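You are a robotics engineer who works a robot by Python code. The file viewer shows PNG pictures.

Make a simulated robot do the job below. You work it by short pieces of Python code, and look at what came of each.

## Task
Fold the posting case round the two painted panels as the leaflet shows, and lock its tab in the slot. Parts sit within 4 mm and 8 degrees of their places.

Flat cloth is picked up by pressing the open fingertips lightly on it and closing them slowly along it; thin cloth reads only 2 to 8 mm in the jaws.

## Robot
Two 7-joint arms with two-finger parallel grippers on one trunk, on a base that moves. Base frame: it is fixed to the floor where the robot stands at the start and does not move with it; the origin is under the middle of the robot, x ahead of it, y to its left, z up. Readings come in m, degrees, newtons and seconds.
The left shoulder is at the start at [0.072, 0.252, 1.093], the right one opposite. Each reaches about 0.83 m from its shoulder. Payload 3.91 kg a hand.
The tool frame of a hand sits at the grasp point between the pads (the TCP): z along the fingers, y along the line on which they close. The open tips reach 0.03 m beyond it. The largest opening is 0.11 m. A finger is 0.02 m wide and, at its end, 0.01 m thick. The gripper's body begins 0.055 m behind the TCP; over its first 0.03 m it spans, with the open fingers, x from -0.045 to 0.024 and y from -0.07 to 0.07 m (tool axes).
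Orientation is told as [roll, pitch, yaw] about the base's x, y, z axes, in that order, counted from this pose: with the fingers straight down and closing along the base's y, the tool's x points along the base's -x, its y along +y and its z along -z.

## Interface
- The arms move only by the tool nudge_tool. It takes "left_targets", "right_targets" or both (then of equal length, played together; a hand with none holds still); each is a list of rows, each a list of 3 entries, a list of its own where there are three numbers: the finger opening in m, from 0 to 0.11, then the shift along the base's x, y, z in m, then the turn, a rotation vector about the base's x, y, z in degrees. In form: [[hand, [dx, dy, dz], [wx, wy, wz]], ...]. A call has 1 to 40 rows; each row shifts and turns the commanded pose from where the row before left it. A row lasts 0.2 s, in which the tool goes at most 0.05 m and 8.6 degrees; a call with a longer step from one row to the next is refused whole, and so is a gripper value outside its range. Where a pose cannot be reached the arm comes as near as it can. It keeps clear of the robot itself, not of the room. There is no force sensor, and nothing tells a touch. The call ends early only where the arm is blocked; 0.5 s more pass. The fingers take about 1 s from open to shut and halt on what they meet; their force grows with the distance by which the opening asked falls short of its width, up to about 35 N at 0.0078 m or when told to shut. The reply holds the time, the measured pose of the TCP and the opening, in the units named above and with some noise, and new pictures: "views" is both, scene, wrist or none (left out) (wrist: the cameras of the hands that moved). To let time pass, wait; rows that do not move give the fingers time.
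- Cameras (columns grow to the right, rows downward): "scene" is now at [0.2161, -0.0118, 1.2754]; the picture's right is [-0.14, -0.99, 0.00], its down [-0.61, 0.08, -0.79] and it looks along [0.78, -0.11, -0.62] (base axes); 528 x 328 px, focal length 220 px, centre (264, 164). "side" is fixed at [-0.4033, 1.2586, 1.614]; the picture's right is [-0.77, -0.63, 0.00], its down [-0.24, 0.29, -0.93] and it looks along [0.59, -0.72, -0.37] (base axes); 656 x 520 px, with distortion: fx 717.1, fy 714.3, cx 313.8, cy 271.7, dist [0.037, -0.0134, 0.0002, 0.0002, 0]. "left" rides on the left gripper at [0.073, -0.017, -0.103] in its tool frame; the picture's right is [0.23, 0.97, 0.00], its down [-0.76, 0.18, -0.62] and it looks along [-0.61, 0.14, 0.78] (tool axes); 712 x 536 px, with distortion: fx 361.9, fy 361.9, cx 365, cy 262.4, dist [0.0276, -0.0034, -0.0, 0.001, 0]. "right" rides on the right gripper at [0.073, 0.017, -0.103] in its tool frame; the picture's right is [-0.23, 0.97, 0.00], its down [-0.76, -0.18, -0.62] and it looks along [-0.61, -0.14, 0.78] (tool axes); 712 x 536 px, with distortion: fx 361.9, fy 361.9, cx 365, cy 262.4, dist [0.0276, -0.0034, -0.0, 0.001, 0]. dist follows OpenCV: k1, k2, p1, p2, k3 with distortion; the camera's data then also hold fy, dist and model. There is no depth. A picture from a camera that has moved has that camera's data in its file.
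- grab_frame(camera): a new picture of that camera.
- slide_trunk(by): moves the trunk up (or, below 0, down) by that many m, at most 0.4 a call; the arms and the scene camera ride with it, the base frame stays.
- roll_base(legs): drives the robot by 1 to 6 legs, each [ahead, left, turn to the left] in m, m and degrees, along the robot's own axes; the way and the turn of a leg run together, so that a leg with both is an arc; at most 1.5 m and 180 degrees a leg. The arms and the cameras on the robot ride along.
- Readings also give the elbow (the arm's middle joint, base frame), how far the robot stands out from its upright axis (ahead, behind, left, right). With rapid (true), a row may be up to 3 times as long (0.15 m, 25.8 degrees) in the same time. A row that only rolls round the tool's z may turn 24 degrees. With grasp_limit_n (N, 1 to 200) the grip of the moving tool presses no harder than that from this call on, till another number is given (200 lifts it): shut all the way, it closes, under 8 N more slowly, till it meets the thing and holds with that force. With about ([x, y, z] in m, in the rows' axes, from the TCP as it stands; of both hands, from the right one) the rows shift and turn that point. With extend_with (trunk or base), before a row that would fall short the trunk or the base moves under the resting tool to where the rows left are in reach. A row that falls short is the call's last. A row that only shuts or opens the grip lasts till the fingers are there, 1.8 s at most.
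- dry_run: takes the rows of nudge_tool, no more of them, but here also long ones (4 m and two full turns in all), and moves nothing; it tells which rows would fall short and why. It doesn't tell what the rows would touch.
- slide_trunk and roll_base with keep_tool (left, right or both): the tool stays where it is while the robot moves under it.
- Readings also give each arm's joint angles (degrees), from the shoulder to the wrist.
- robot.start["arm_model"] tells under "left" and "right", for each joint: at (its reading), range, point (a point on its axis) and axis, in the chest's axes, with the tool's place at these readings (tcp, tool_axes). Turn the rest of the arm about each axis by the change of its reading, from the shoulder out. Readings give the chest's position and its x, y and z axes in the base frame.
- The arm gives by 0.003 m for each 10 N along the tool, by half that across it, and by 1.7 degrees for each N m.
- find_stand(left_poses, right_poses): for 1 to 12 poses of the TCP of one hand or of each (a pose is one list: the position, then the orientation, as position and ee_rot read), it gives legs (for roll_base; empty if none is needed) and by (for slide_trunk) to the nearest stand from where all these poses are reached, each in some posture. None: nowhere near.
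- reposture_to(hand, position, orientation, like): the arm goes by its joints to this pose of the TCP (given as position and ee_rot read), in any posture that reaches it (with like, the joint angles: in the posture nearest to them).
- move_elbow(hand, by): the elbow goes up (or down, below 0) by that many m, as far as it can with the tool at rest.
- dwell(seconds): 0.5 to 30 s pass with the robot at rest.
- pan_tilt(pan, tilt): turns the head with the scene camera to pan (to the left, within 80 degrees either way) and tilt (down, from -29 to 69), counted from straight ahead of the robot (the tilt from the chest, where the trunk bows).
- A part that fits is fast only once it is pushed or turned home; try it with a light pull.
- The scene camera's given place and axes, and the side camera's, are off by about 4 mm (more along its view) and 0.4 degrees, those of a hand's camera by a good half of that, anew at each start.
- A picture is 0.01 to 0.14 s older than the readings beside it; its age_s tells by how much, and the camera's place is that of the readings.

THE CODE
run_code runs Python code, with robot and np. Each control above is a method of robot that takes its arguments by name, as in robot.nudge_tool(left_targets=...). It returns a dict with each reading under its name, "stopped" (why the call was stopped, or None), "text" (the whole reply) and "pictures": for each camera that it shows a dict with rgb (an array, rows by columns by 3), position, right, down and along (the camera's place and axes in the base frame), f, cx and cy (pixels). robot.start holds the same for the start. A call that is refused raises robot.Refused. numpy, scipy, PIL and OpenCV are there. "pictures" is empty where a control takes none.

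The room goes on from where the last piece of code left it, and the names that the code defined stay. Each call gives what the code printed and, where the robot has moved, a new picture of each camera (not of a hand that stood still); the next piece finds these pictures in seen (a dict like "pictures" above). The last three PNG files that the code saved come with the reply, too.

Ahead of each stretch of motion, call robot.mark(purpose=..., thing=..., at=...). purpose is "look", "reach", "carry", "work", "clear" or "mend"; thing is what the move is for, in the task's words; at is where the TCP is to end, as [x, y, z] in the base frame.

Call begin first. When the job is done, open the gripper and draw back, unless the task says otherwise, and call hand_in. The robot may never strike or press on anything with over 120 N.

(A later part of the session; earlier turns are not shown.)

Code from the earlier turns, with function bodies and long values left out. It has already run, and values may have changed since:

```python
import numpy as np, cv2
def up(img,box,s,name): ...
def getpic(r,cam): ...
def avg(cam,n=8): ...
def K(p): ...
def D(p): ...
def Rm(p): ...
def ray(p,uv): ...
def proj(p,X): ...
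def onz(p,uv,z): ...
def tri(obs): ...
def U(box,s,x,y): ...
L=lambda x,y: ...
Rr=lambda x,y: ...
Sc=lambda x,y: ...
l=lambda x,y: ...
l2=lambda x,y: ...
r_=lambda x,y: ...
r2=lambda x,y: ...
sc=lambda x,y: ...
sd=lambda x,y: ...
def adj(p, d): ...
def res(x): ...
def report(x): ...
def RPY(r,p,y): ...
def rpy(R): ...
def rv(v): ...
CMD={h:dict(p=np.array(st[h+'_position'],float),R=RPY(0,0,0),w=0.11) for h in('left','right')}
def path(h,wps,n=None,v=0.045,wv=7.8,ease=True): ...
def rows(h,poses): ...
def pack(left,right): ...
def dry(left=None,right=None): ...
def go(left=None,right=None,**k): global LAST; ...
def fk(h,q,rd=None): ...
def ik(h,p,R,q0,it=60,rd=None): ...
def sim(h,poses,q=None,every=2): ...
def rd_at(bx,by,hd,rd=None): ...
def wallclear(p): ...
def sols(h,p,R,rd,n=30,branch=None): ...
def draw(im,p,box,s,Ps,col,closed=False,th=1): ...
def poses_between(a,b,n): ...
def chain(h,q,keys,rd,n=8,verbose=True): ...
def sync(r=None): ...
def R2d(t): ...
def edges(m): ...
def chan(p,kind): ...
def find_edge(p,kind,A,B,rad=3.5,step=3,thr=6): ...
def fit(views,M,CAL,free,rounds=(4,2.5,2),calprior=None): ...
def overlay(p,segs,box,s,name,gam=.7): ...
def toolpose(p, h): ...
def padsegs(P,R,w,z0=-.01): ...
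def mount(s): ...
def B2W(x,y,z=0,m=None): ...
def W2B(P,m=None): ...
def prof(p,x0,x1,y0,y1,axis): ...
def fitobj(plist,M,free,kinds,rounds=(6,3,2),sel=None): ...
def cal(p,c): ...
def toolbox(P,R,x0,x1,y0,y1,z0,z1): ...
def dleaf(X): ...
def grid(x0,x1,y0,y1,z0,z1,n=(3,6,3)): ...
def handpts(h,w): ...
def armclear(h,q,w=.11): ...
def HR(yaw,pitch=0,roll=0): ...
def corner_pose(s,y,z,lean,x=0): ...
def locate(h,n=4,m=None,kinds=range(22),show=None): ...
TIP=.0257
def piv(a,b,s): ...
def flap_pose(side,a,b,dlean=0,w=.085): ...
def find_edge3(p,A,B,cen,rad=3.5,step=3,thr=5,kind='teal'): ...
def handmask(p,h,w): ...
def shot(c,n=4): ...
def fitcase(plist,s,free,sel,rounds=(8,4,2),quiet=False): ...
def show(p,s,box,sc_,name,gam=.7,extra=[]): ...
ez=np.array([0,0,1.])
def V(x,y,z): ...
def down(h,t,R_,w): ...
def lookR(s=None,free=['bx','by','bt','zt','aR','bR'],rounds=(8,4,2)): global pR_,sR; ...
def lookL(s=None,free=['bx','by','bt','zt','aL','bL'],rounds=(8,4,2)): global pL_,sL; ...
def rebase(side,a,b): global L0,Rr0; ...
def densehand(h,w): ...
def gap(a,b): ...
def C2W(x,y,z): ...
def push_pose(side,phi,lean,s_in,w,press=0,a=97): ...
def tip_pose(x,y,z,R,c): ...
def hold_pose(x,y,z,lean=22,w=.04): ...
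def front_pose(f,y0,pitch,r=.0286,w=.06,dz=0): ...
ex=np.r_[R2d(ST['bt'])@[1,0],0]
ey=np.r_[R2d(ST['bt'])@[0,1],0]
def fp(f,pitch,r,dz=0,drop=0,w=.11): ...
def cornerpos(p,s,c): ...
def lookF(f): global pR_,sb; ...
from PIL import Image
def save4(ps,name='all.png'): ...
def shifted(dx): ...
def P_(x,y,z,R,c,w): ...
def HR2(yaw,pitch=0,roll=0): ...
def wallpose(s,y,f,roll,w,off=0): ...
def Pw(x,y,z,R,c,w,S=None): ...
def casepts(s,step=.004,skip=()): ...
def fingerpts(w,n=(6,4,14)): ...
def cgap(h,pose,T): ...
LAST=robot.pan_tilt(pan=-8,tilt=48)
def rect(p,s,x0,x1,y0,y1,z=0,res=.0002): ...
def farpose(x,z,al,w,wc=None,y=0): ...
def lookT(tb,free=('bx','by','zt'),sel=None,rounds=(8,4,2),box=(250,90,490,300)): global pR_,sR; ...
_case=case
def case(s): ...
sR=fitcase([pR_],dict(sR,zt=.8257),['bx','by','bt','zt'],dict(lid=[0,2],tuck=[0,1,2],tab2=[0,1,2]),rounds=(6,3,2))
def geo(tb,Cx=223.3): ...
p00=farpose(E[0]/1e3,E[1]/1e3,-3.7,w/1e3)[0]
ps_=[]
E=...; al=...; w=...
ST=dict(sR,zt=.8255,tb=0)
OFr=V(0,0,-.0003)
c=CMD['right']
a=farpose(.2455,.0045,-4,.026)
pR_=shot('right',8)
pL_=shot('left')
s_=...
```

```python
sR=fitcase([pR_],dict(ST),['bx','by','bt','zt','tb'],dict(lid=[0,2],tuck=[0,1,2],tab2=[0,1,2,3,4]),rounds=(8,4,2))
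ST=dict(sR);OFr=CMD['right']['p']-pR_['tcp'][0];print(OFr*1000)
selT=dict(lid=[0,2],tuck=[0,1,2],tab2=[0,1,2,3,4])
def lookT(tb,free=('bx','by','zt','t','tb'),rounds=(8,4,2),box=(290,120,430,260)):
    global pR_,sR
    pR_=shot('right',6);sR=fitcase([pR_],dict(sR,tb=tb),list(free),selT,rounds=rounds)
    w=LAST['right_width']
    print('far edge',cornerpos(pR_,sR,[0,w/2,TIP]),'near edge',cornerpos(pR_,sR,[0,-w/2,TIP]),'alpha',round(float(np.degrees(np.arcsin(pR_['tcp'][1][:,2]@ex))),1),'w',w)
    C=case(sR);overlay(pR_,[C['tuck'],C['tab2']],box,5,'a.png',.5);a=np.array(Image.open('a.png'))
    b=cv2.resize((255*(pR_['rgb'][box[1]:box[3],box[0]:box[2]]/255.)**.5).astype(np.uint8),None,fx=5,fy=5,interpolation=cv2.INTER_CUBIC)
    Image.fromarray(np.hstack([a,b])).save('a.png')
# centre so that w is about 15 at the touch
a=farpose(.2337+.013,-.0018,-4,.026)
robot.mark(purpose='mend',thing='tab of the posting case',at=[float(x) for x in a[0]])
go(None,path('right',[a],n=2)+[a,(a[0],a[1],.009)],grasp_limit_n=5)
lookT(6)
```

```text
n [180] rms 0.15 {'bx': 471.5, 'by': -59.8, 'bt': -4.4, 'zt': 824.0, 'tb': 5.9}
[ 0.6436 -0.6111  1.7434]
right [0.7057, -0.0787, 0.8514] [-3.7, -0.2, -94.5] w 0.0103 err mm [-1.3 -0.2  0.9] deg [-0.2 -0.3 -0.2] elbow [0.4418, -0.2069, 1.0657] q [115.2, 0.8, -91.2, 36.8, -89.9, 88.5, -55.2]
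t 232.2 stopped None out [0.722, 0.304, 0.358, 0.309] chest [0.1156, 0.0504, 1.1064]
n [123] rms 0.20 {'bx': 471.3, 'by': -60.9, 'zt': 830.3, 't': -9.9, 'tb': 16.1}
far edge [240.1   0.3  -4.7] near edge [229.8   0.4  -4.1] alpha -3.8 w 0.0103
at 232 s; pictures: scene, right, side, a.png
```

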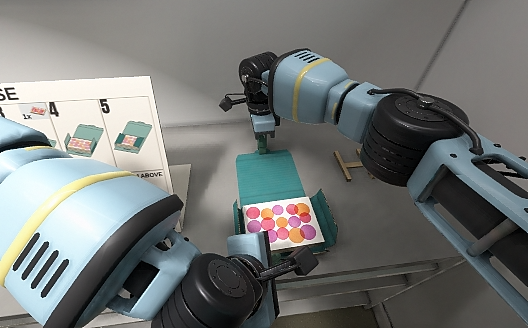

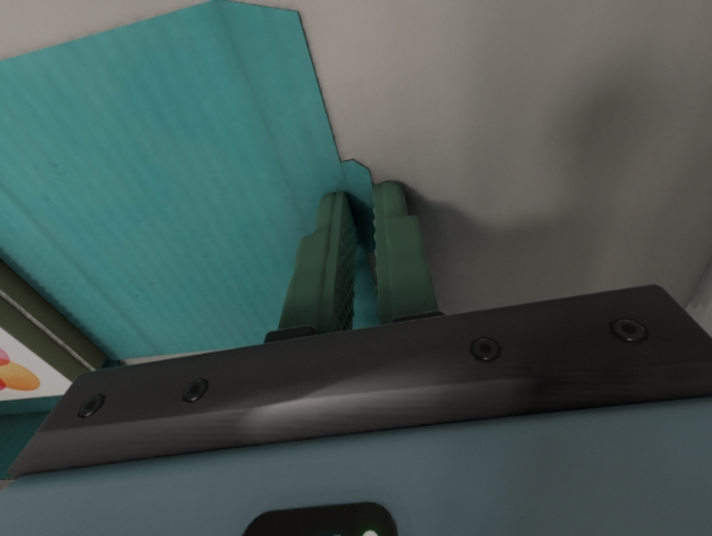

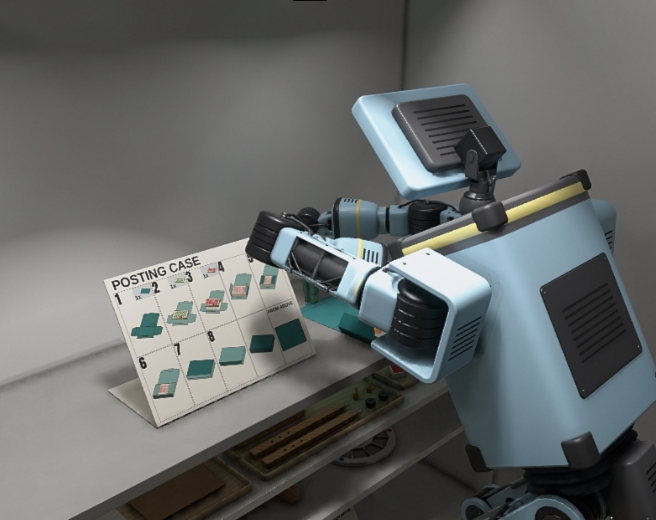

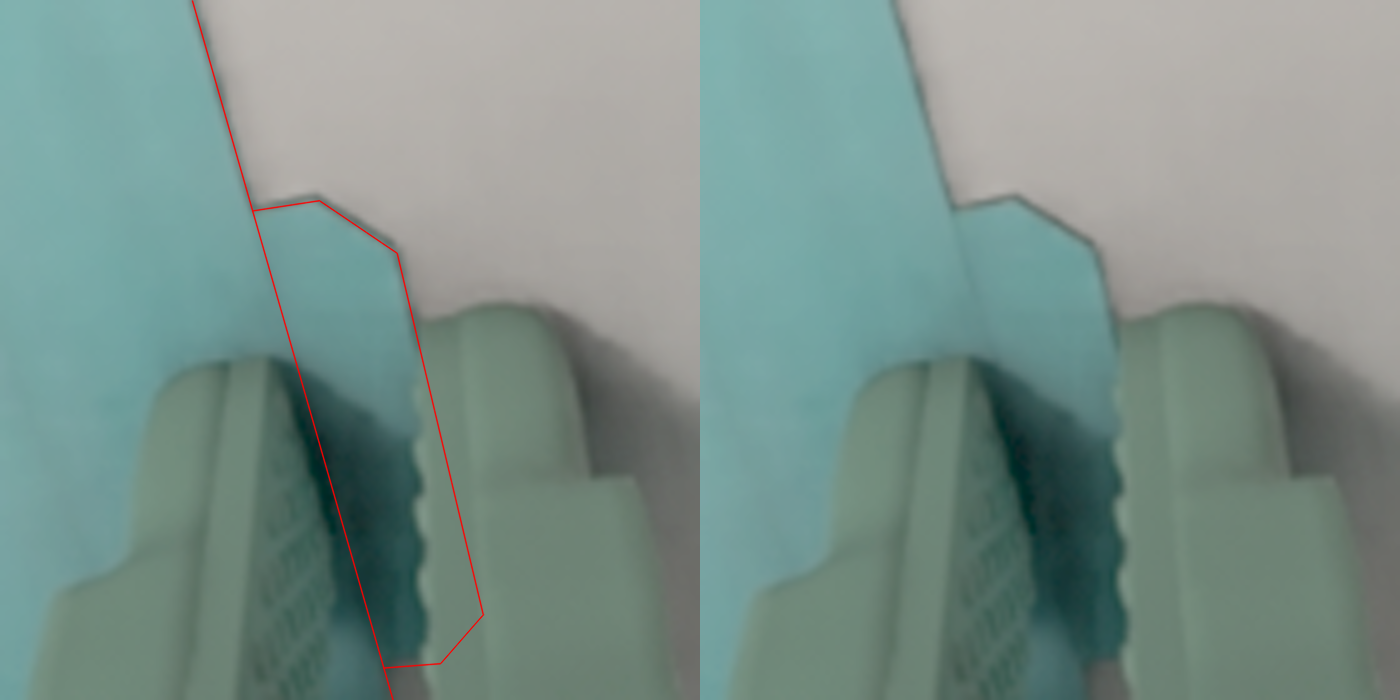

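```python
def lookT(tb,free=('bx','by','zt','tb'),rounds=(8,4,2),box=(290,120,430,260),t=0):
    global pR_,sR
    pR_=shot('right',6);sR=fitcase([pR_],dict(sR,tb=tb,t=t,zt=.8252),list(free),selT,rounds=rounds)
    w=LAST['right_width']
    print('far edge',cornerpos(pR_,sR,[0,w/2,TIP]),'near edge',cornerpos(pR_,sR,[0,-w/2,TIP]),'alpha',round(float(np.degrees(np.arcsin(pR_['tcp'][1][:,2]@ex))),1),'w',w)
    C=case(sR);overlay(pR_,[C['tuck'],C['tab2']],box,5,'a.png',.5);a=np.array(Image.open('a.png'))
    b=cv2.resize((255*(pR_['rgb'][box[1]:box[3],box[0]:box[2]]/255.)**.5).astype(np.uint8),None,fx=5,fy=5,interpolation=cv2.INTER_CUBIC)
    Image.fromarray(np.hstack([a,b])).save('a.png')
lookT(6);pT0=pR_
def rock(dal,w,wc,shift=0,n=2,dz=0):
    c=CMD['right'];Cc=c['p']+c['R']@[0,-w/2-.0055,TIP-.004];out=[]
    for i in range(1,n+1):
        Q=rv(-ey*dal*i/n);R=Q@c['R'];out.append((Cc+Q@(c['p']-Cc)+(-R[:,1]*shift+ez*dz)*i/n,R,wc))
    return out
go(None,rock(8,.0103,.005,.0002))
lookT(16)
```

```text
n [124] rms 0.25 {'bx': 471.0, 'by': -60.8, 'zt': 826.7, 'tb': 5.9}
far edge [240.4   0.3  -1.2] near edge [230.1   0.3  -0.5] alpha -3.8 w 0.0103
right [0.7027, -0.0783, 0.8524] [4.2, -0.1, -94.5] w 0.0045 err mm [-1.1 -0.1  0.4] deg [-0.1 -0.2 -0.2] elbow [0.4367, -0.2539, 1.0709] q [115.8, 8.2, -92.7, 54.0, -94.5, 82.1, -44.8]
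t 233.2 stopped None out [0.704, 0.304, 0.358, 0.34] chest [0.1157, 0.0504, 1.1064]
n [113] rms 0.21 {'bx': 470.6, 'by': -60.3, 'zt': 827.1, 'tb': 9.1}
far edge [236.5  -0.1   0.5] near edge [232.   -0.1   0.1] alpha 4.1 w 0.0045
at 233 s; pictures: scene, right, side, a.png
```

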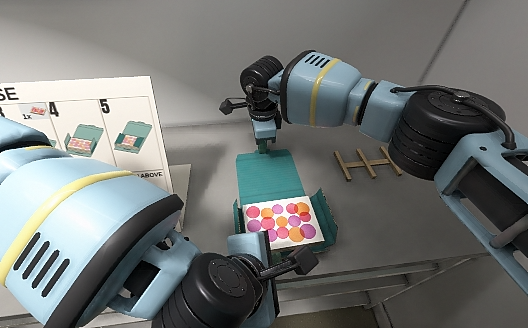

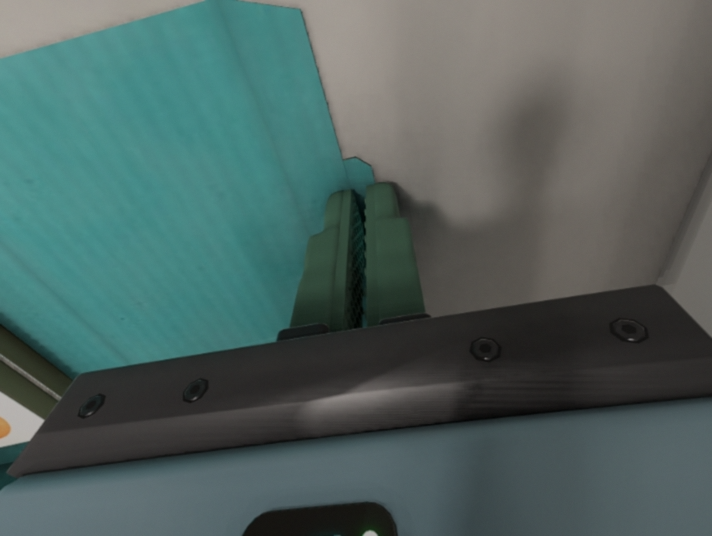

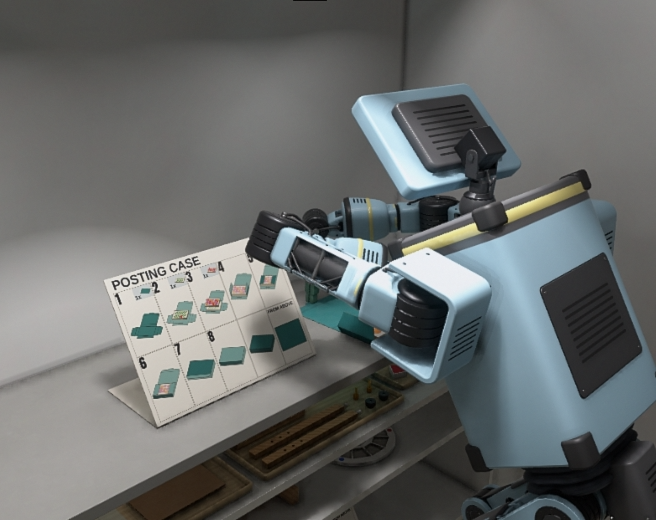

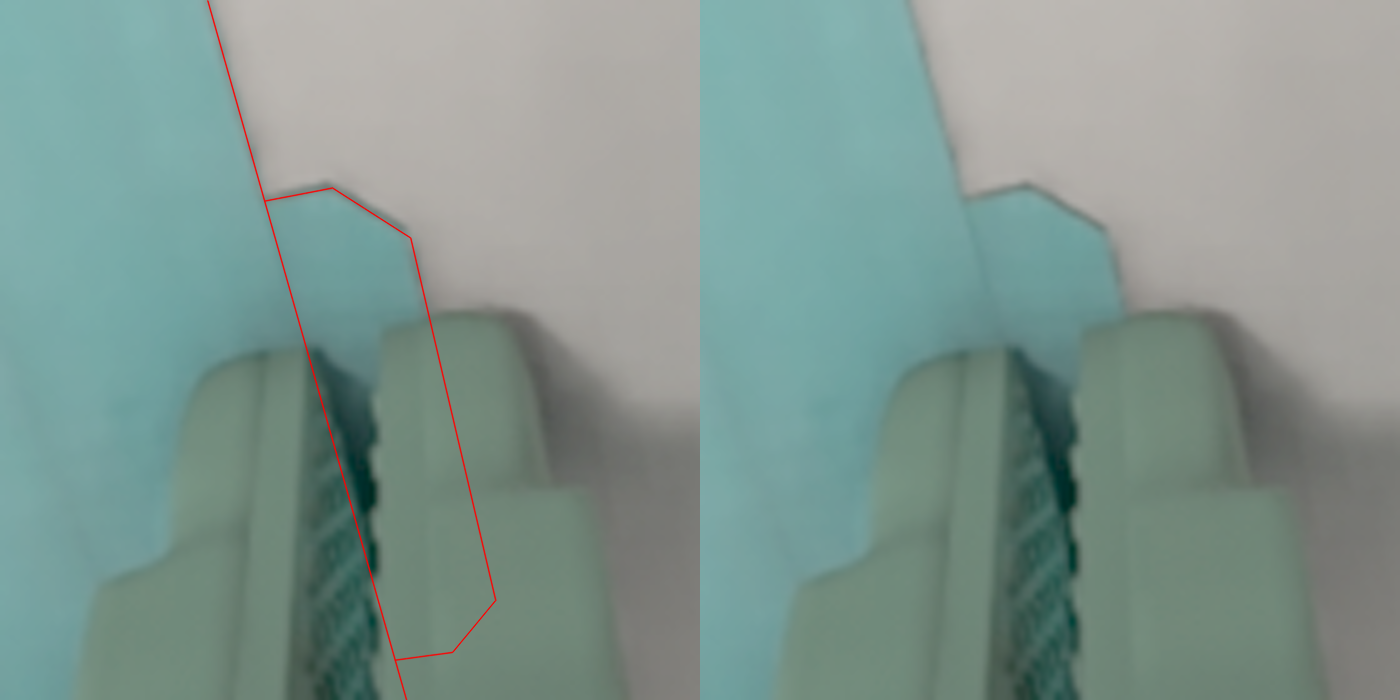

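```python
ST=dict(sR,zt=.8252,tb=6);OFr=V(.0005,0,.0003)
c=CMD['right']
a=farpose(.2475,.003,-2.2,.052);b=farpose(.2475,-.0026,-2.2,.052)
robot.mark(purpose='mend',thing='tuck flap and tab of the posting case',at=[float(x) for x in b[0]])
go(None,[(c['p']+V(-.002,0,.004),HR(270,-2,0),.03),((c['p']+a[0])/2+V(-.002,0,.003),HR(270,0,0),.052),a,a,a],grasp_limit_n=15)
lookT(6,box=(260,110,480,330))
```

```text
right [0.6919, -0.0763, 0.8549] [-2.5, 0.0, -94.5] w 0.0524 err mm [-1.1  1.2 -0.3] deg [ 0.   0.3 -0.2] elbow [0.439, -0.2396, 1.0707] q [115.6, 6.1, -91.4, 48.7, -90.4, 87.5, -48.5]
t 234.3 stopped None out [0.704, 0.304, 0.358, 0.326] chest [0.1157, 0.0503, 1.1064]
n [177] rms 0.17 {'bx': 472.3, 'by': -59.8, 'zt': 823.6, 'tb': 8.6}
far edge [247.1  -0.5   3. ] near edge [194.7  -0.5   5.2] alpha -2.4 w 0.0524
at 234 s; pictures: scene, right, side
```

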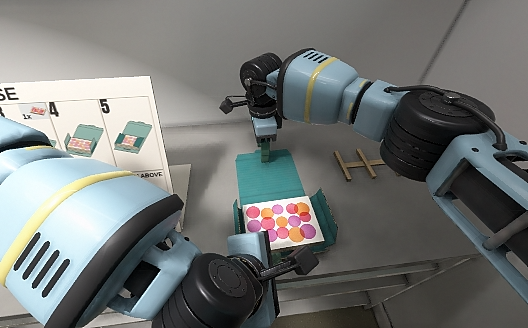

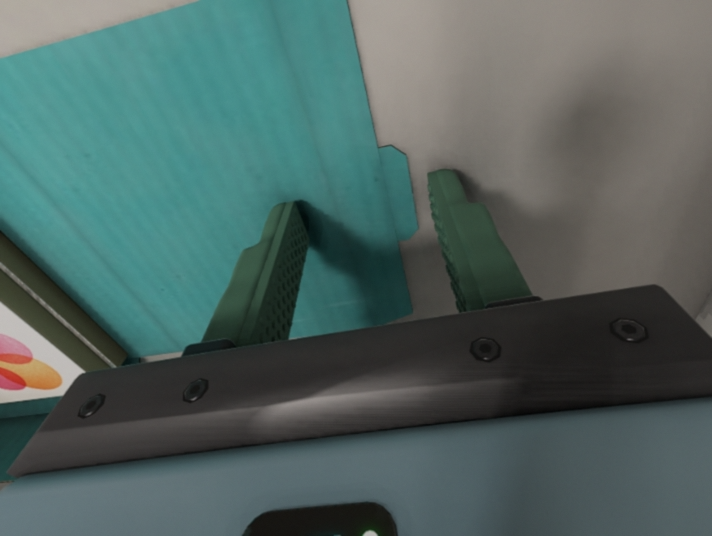

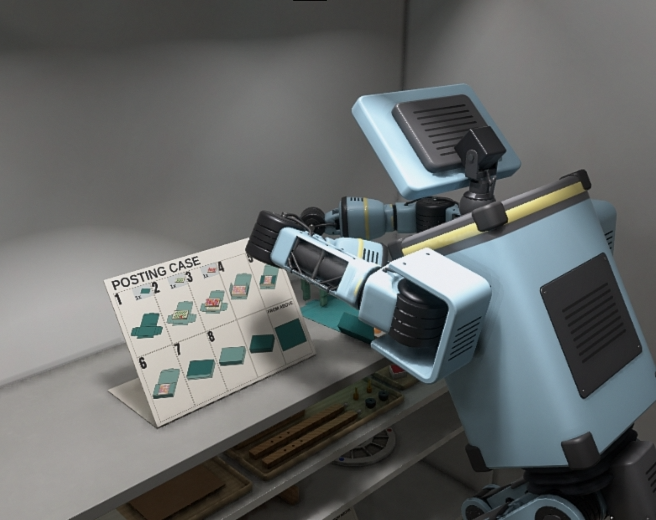

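```python
c=CMD['right'];a=(c['p']+V(0,0,-.005),c['R'],.052)
go(None,[a,a,(a[0],a[1],.028)],grasp_limit_n=3)
lookT(6,box=(330,120,470,260))
```

```text
right [0.6932, -0.0767, 0.8515] [-1.8, -0.4, -94.7] w 0.0326 err mm [0.2 0.8 1.3] deg [-0.4 -0.4 -0.4] elbow [0.4397, -0.2393, 1.0682] q [115.4, 5.9, -91.8, 48.7, -91.1, 86.8, -48.1]
t 240.0 stopped None out [0.702, 0.304, 0.358, 0.326] chest [0.1156, 0.0504, 1.1064]
n [150] rms 0.44 {'bx': 469.4, 'by': -62.2, 'zt': 827.1, 'tb': -18.5}
far edge [240.4   0.8  -3. ] near edge [207.8   1.   -2. ] alpha -1.8 w 0.0326
at 240 s; pictures: scene, right, side, a.png
```

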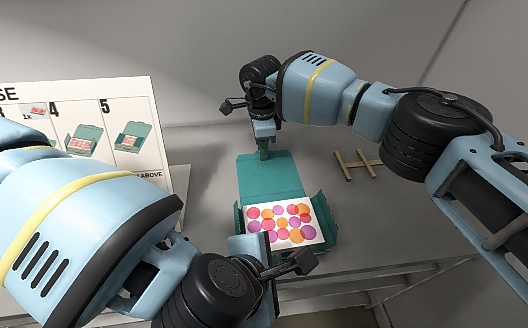

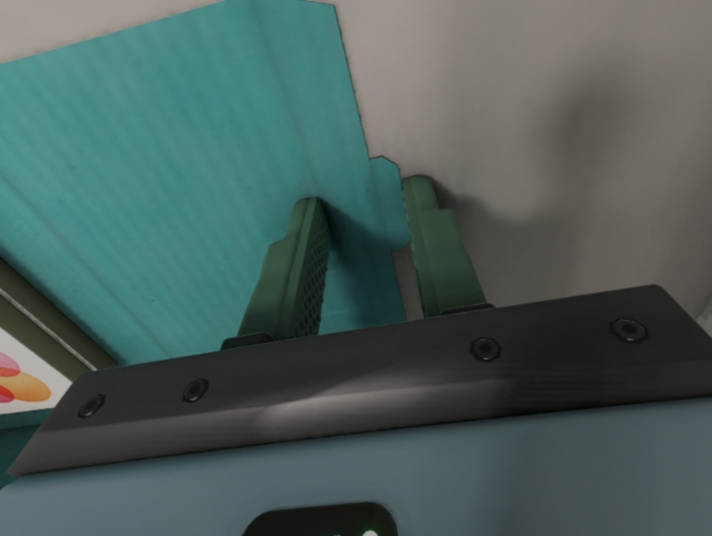

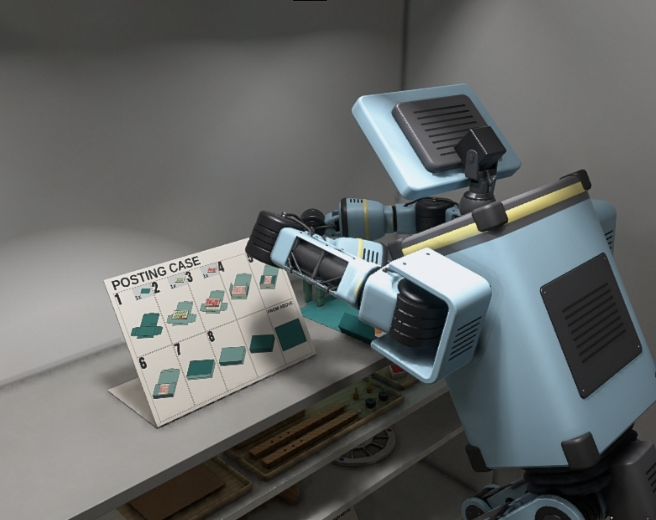

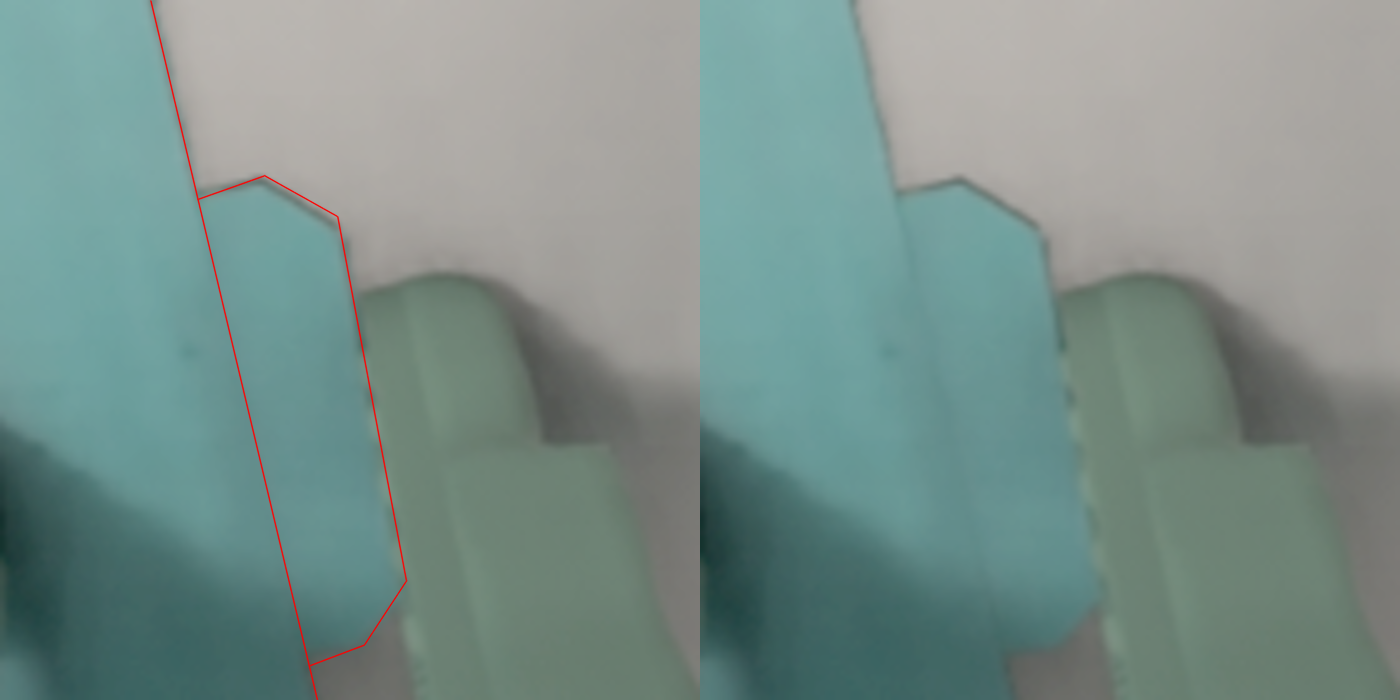

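```python
pL_=shot('left');pS=shot('scene')
sL=fitcase([pL_],dict(ST,bx=.4704,tb=0),['bx','by','zt','f'],dict(front=[0,1,2],wallR=[0,1,2],back=[2],lid=[2]),rounds=(8,4,2))
s0=dict(ST,bx=.4694,by=-.0612,zt=.8255,tb=5)
for free in (['bx','by','bt','zt','tb'],['bx','by','bt','zt','k','l','t','tb']):
    s_=fitcase([pR_],s0,free,dict(back=[2],lid=[0,2],tuck=[0,1,2],tab2=[0,1,2,3,4]),rounds=(6,3,2));print(cornerpos(pR_,s_,[0,.0163,TIP]))
show(pR_,s_,(0,0,500,380),3,'a.png',.5);show(pL_,sL,(0,0,500,380),2.6,'b.png',.6)
print(LAST['left_position'],LAST['left_ee_rot'],LAST['left_width'])
```

```text
n [56] rms 0.21 {'bx': 469.9, 'by': -60.3, 'zt': 824.9, 'f': 63.3}
n [154] rms 0.15 {'bx': 469.0, 'by': -61.1, 'bt': -4.7, 'zt': 824.6, 'tb': 8.3}
[240.9   1.3  -0.5]
n [154] rms 0.14 {'bx': 469.2, 'by': -61.1, 'bt': -4.8, 'zt': 818.6, 'k': -0.2, 'l': 3.5, 't': -5.3, 'tb': 10.2}
[240.6   1.3   5.5]
[0.3918, -0.0198, 0.8643] [-28.3, 22.5, 73.8] 0.0004
at 240 s; pictures: a.png, b.png
```

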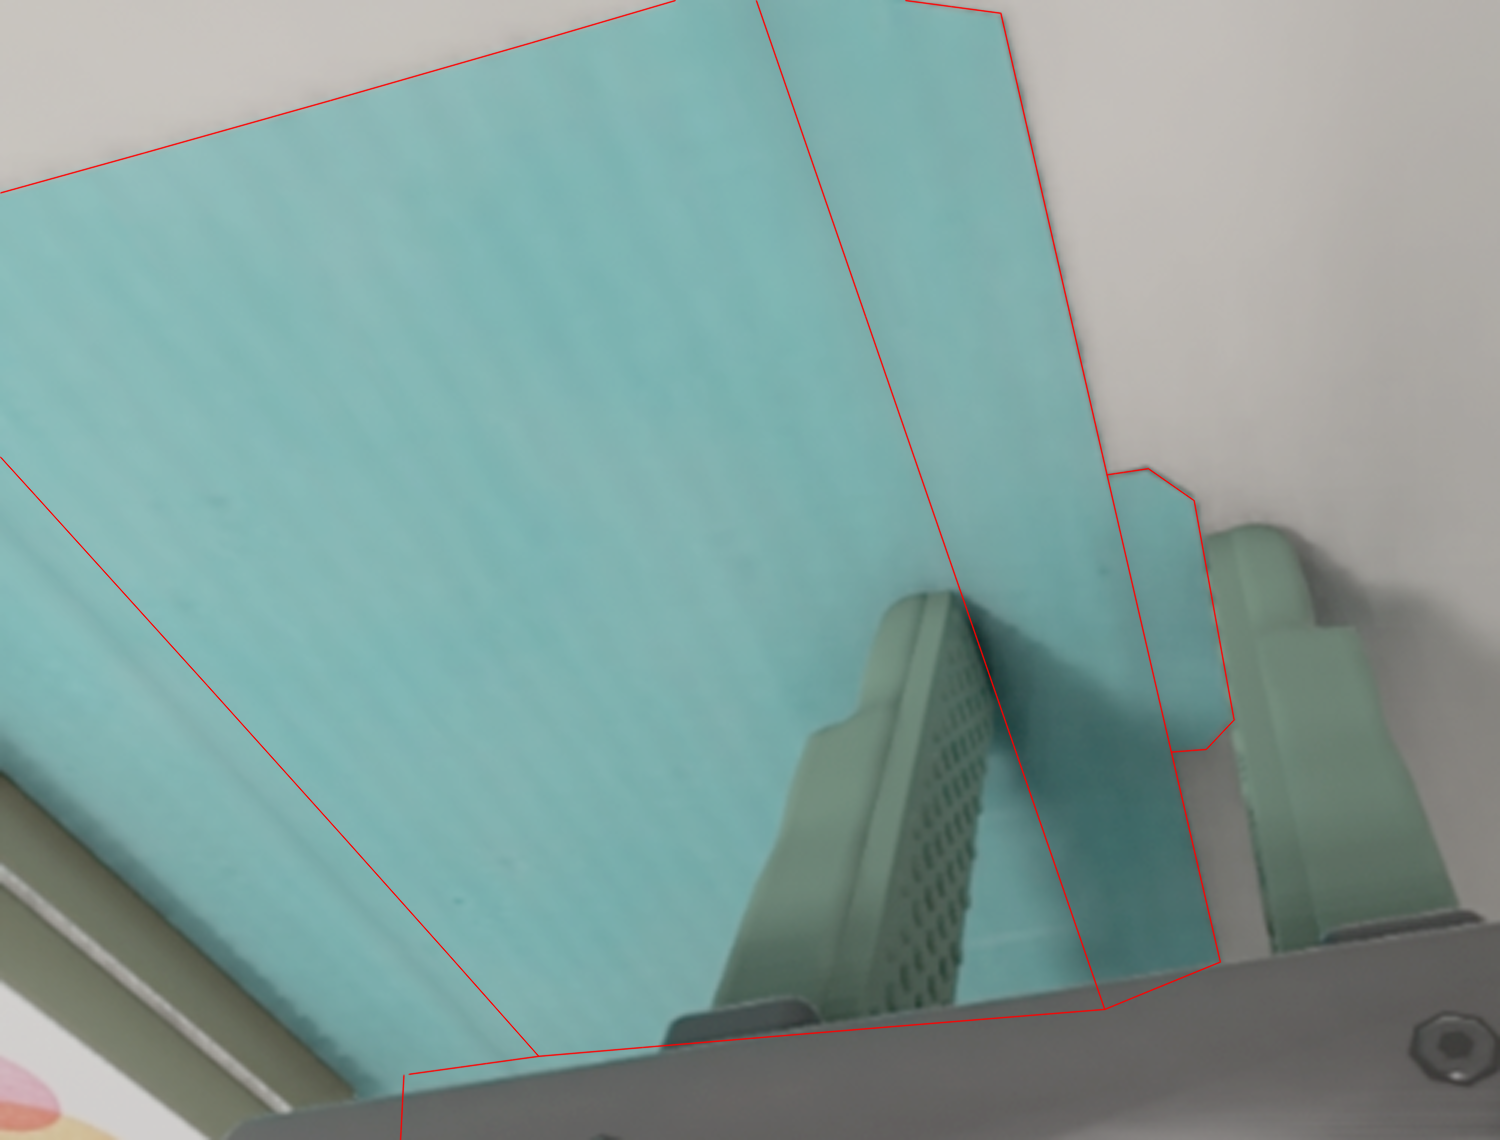

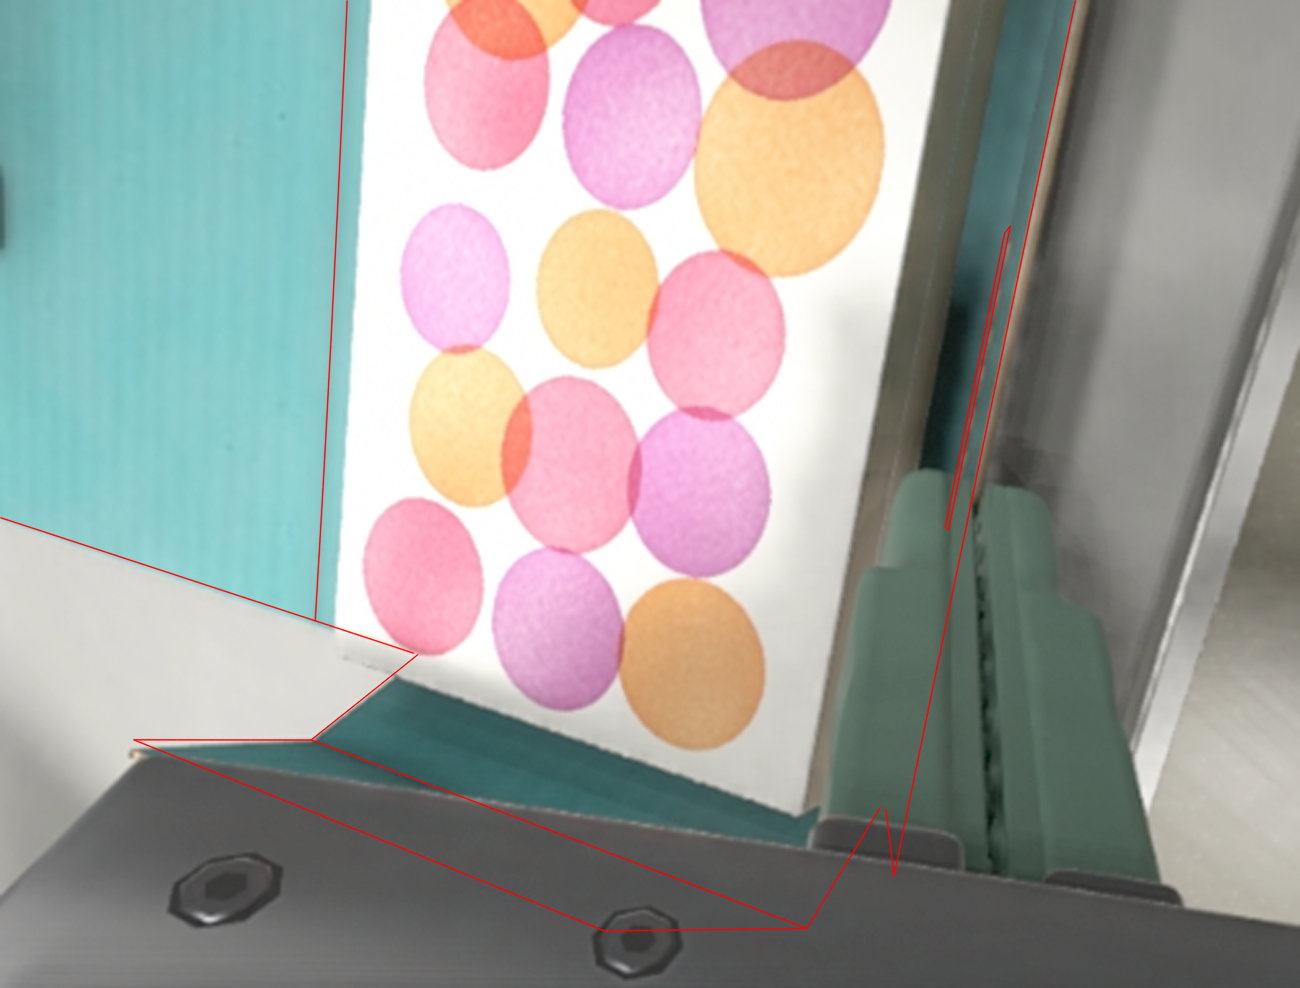

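```python
ST=dict(s0,bx=.469,by=-.0611,bt=np.radians(-4.65),zt=.8246,tb=8);sR=dict(ST)
c=CMD['right'];LP0=c['p'].copy()
go(None,[(LP0+V(0,0,z),c['R'],.028) for z in(.0015,.0035,.006)])
def lookC(s,free=('bx','by','l','t','tb'),rounds=(10,5,2),box=(320,120,460,260)):
    global pR_,sR
    pR_=shot('right',6);sR=fitcase([pR_],s,list(free),dict(back=[2],lid=[0,2],tuck=[0,1,2],tab2=[0,1,2,3,4]),rounds=rounds)
    w=LAST['right_width']
    print('far edge',cornerpos(pR_,sR,[0,w/2,TIP]),'near edge',cornerpos(pR_,sR,[0,-w/2,TIP]),'alpha',round(float(np.degrees(np.arcsin(pR_['tcp'][1][:,2]@ex))),1),'w',w,'tab tip',(W2B(case(sR)['tab2'][2:4].mean(0),sR)*1000).round(1))
    C=case(sR);overlay(pR_,[C['tuck'],C['tab2']],box,5,'a.png',.5);a=np.array(Image.open('a.png'))
    b=cv2.resize((255*(pR_['rgb'][box[1]:box[3],box[0]:box[2]]/255.)**.5).astype(np.uint8),None,fx=5,fy=5,interpolation=cv2.INTER_CUBIC)
    Image.fromarray(np.hstack([a,b])).save('a.png');show(pR_,sR,(0,0,520,380),2.4,'b.png',.5)
lookC(dict(ST,t=4))
```

```text
right [0.6927, -0.0774, 0.8578] [-2.3, -0.4, -94.3] w 0.0273 err mm [-0.3  0.1  1.6] deg [-0.4  0.1  0. ] elbow [0.4375, -0.2367, 1.0712] q [115.8, 5.9, -91.5, 48.8, -90.6, 87.7, -48.7]
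t 241.4 stopped None out [0.703, 0.304, 0.358, 0.326] chest [0.1157, 0.0503, 1.1064]
n [142] rms 0.23 {'bx': 471.7, 'by': -60.4, 'l': 2.0, 't': -13.1, 'tb': 17.1}
far edge [234.2   0.4   5.1] near edge [206.9   0.1   6.2] alpha -2.3 w 0.0273 tab tip [240.6   0.    0.9]
at 241 s; pictures: scene, right, side, a.png, b.png
```

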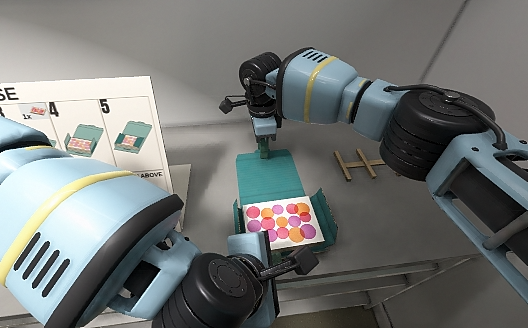

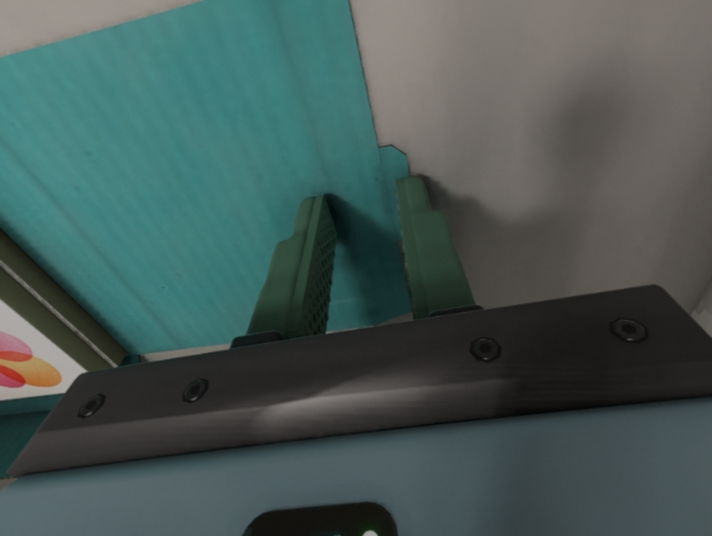

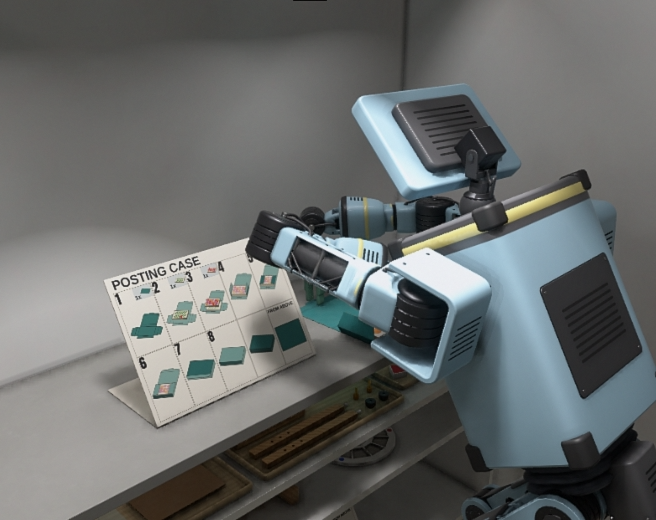

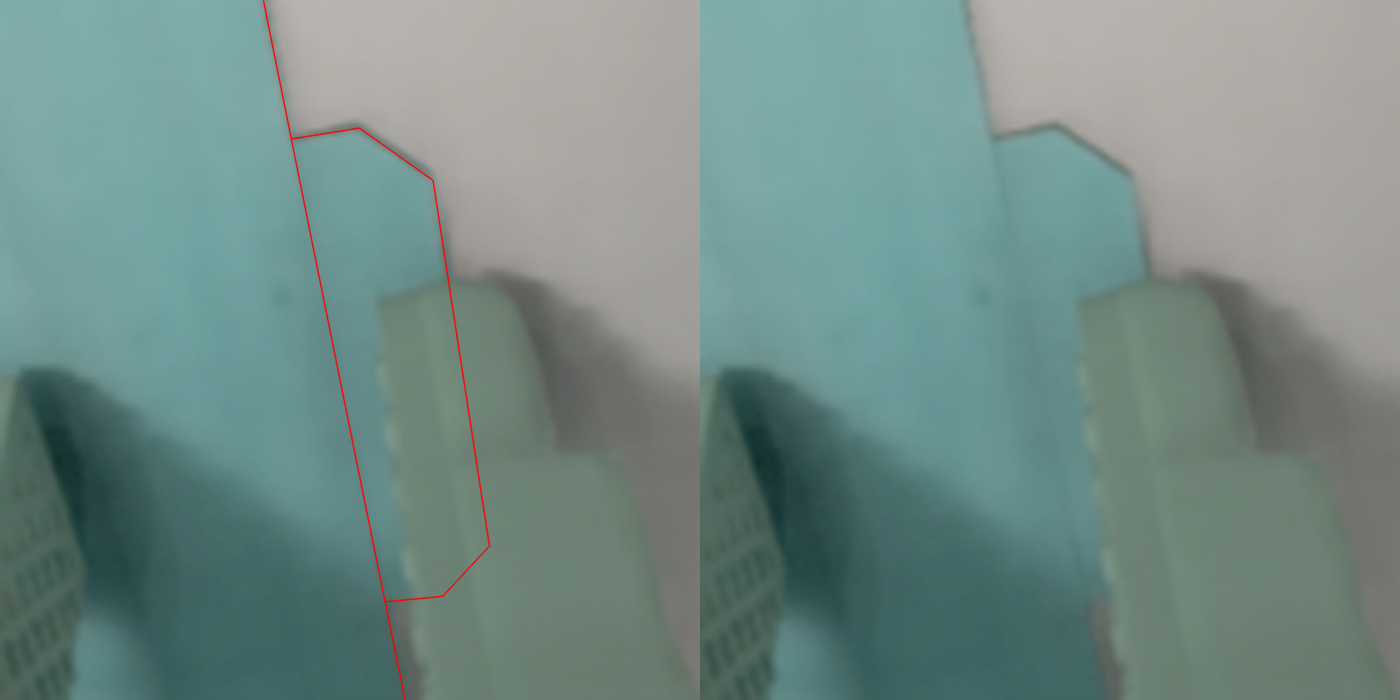

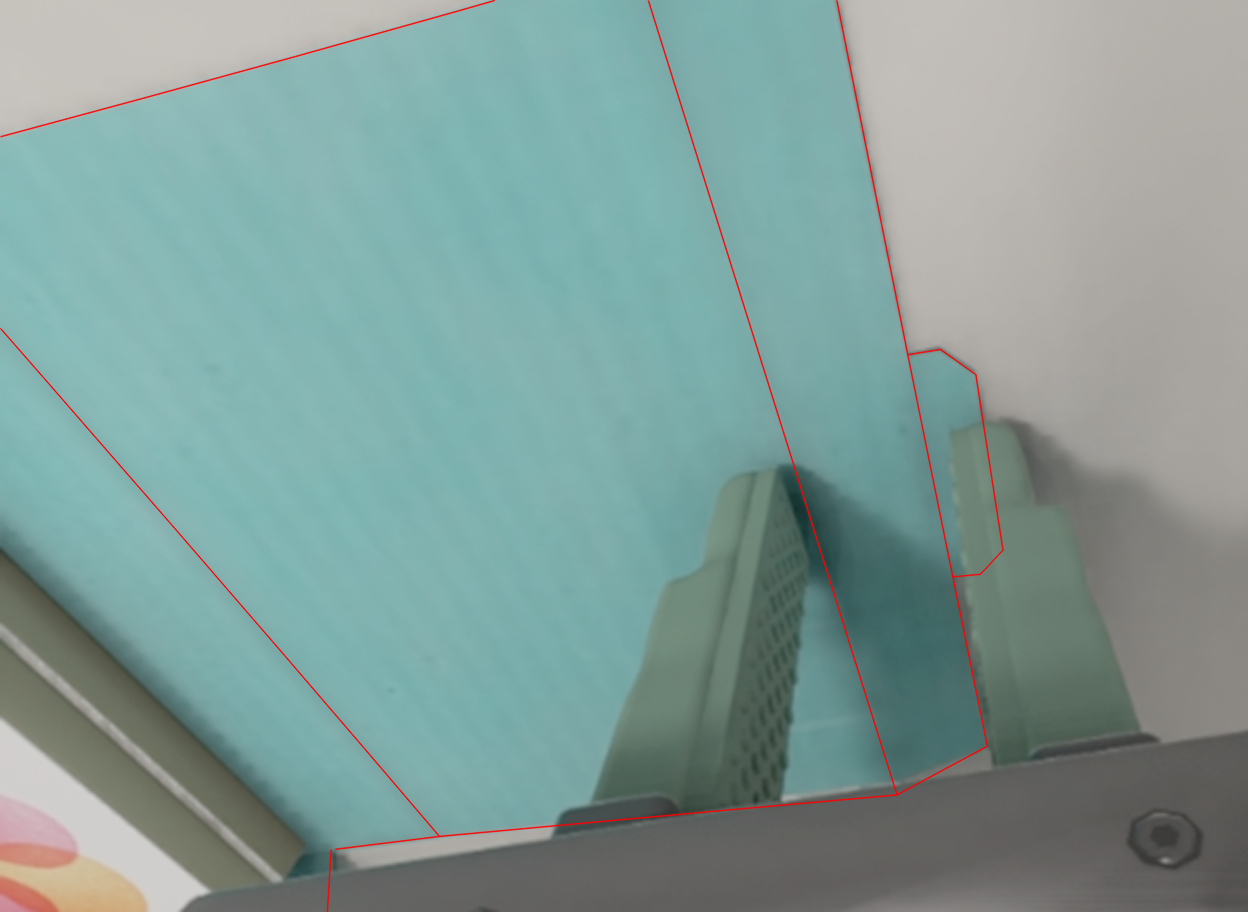

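```python
sR=fitcase([pR_],dict(ST,bx=.4717,by=-.0604,bt=np.radians(-4.4),t=0,tb=6),['bx','by','bt','zt'],dict(back=[2],lid=[0,2],tuck=[0,1,2],tab2=[0,1,2,3,4]),rounds=(6,3,2))
ST=dict(sR);OFr=CMD['right']['p']-pR_['tcp'][0];print(OFr*1000)
c=CMD['right']
a=farpose(.2355,.003,-2.2,.042,y=.039)
robot.mark(purpose='mend',thing='tuck flap of the posting case',at=[float(x) for x in a[0]])
go(None,[(c['p']+(a[0]-c['p'])*f+V(0,0,dz),a[1],.042) for f,dz in((.25,.002),(.65,.003),(.92,.001),(1,0),(1,0))],grasp_limit_n=15)
print(armclear('right',LAST['right_joint angles'],.042))
pR_=shot('right',6)
sR=fitcase([pR_],dict(ST),['bx','by','bt','zt'],dict(back=[2],lid=[0,2],tuck=[0,1,2],tab2=[0,1,2,3,4]),rounds=(6,3,2));print(cornerpos(pR_,sR,[0,LAST['right_width']/2,TIP]))
show(pR_,sR,(0,0,520,380),2.6,'a.png',.5)
```

```text
n [144] rms 0.13 {'bx': 471.3, 'by': -60.6, 'bt': -4.5, 'zt': 825.0}
[0.3475 0.4715 0.224 ]
right [0.6891, -0.0375, 0.8541] [-2.3, -0.4, -94.3] w 0.0427 err mm [-0.5  0.8 -0.6] deg [-0.4  0.1  0. ] elbow [0.4399, -0.2078, 1.0721] q [115.6, 0.7, -91.6, 45.5, -90.8, 87.6, -46.6]
t 242.5 stopped None out [0.695, 0.304, 0.358, 0.309] chest [0.1157, 0.0504, 1.1064]
(np.float64(0.11), np.float64(0.151), np.float64(0.307))
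n [155] rms 0.14 {'bx': 472.0, 'by': -60.0, 'bt': -4.5, 'zt': 824.1}
[235.2  39.2   2.8]
at 243 s; pictures: scene, right, side, a.png
```

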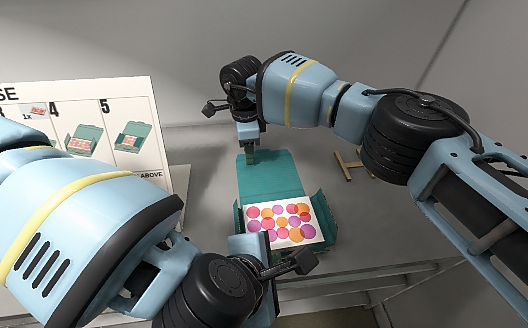

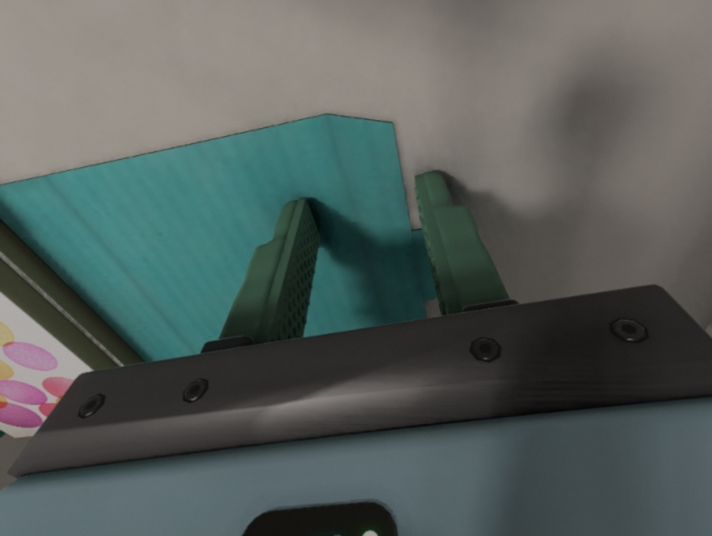

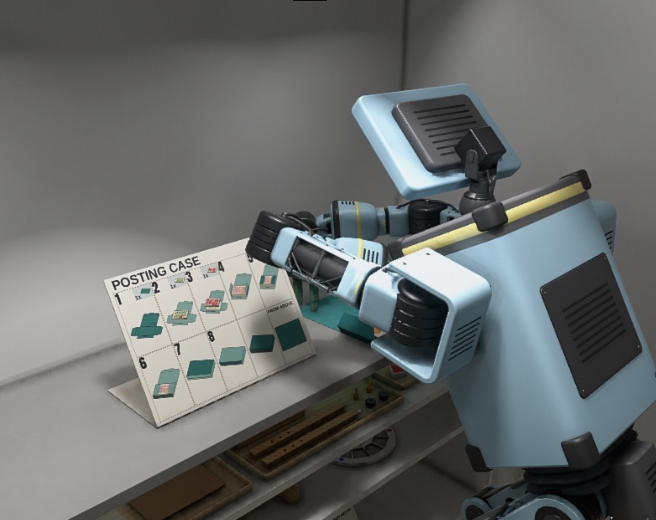

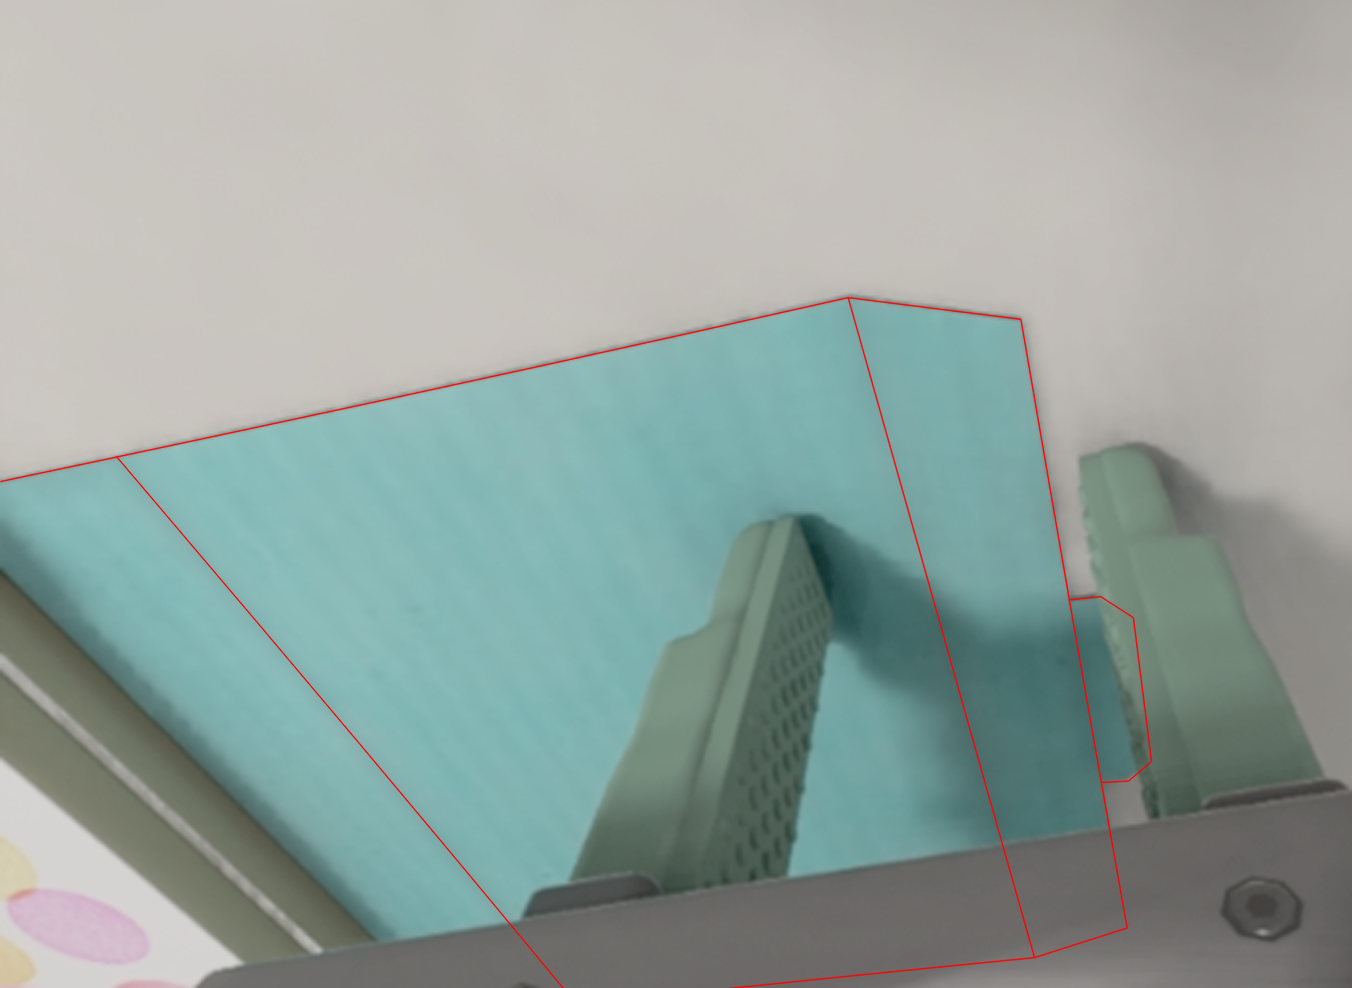

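```python
ST=dict(sR);c=CMD['right'];p0=c['p'].copy();R_=c['R']
TK0=p0+V(-.0042,0,-.0036)   # pad edge just at the tuck's edge, on the table
go(None,[(p0+V(0,0,-.004),R_,.042),(TK0+V(.001,0,-.001),R_,.042),(TK0+V(-.0018,0,-.001),R_,.042)])
lookC(dict(ST),free=('bx','by','bt','zt'),rounds=(6,3,2),box=(330,100,470,240))
print(LAST['left_position'])
go(None,[(TK0+V(-.002,0,.002),R_,.042),(TK0+V(-.0025,0,.005),R_,.042)])
lookC(dict(sR,t=5,l=1),free=('bx','by','l','t'),box=(330,100,470,240))
```

```text
right [0.6842, -0.037, 0.8518] [-2.0, -0.4, -94.3] w 0.0427 err mm [0.6 0.8 1.7] deg [-0.4 -0.2  0. ] elbow [0.4379, -0.2143, 1.0675] q [115.3, 2.1, -91.7, 48.7, -91.2, 87.0, -44.7]
t 243.4 stopped None out [0.689, 0.304, 0.358, 0.312] chest [0.1157, 0.0502, 1.1064]
n [136] rms 0.13 {'bx': 471.3, 'by': -59.3, 'bt': -4.5, 'zt': 825.5}
far edge [230.8  37.8  -2.2] near edge [188.2  37.7  -0.8] alpha -1.9 w 0.0427 tab tip [241.1   0.    1.1]
[0.3935, -0.0184, 0.8646]
right [0.6809, -0.0376, 0.8569] [-2.3, -0.2, -94.0] w 0.0423 err mm [-2.   0.2  0.8] deg [-0.2  0.1  0.3] elbow [0.4406, -0.2174, 1.0684] q [115.7, 2.3, -91.6, 49.3, -90.8, 87.7, -44.5]
t 244.1 stopped None out [0.688, 0.304, 0.358, 0.312] chest [0.1156, 0.0504, 1.1064]
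n [129] rms 0.09 {'bx': 471.2, 'by': -60.0, 'l': -0.4, 't': 2.4}
far edge [228.6  38.8   4. ] near edge [186.3  38.5   5.6] alpha -2.2 w 0.0423 tab tip [241.1  -0.    1.3]
at 244 s; pictures: scene, right, side, a.png, b.png
```

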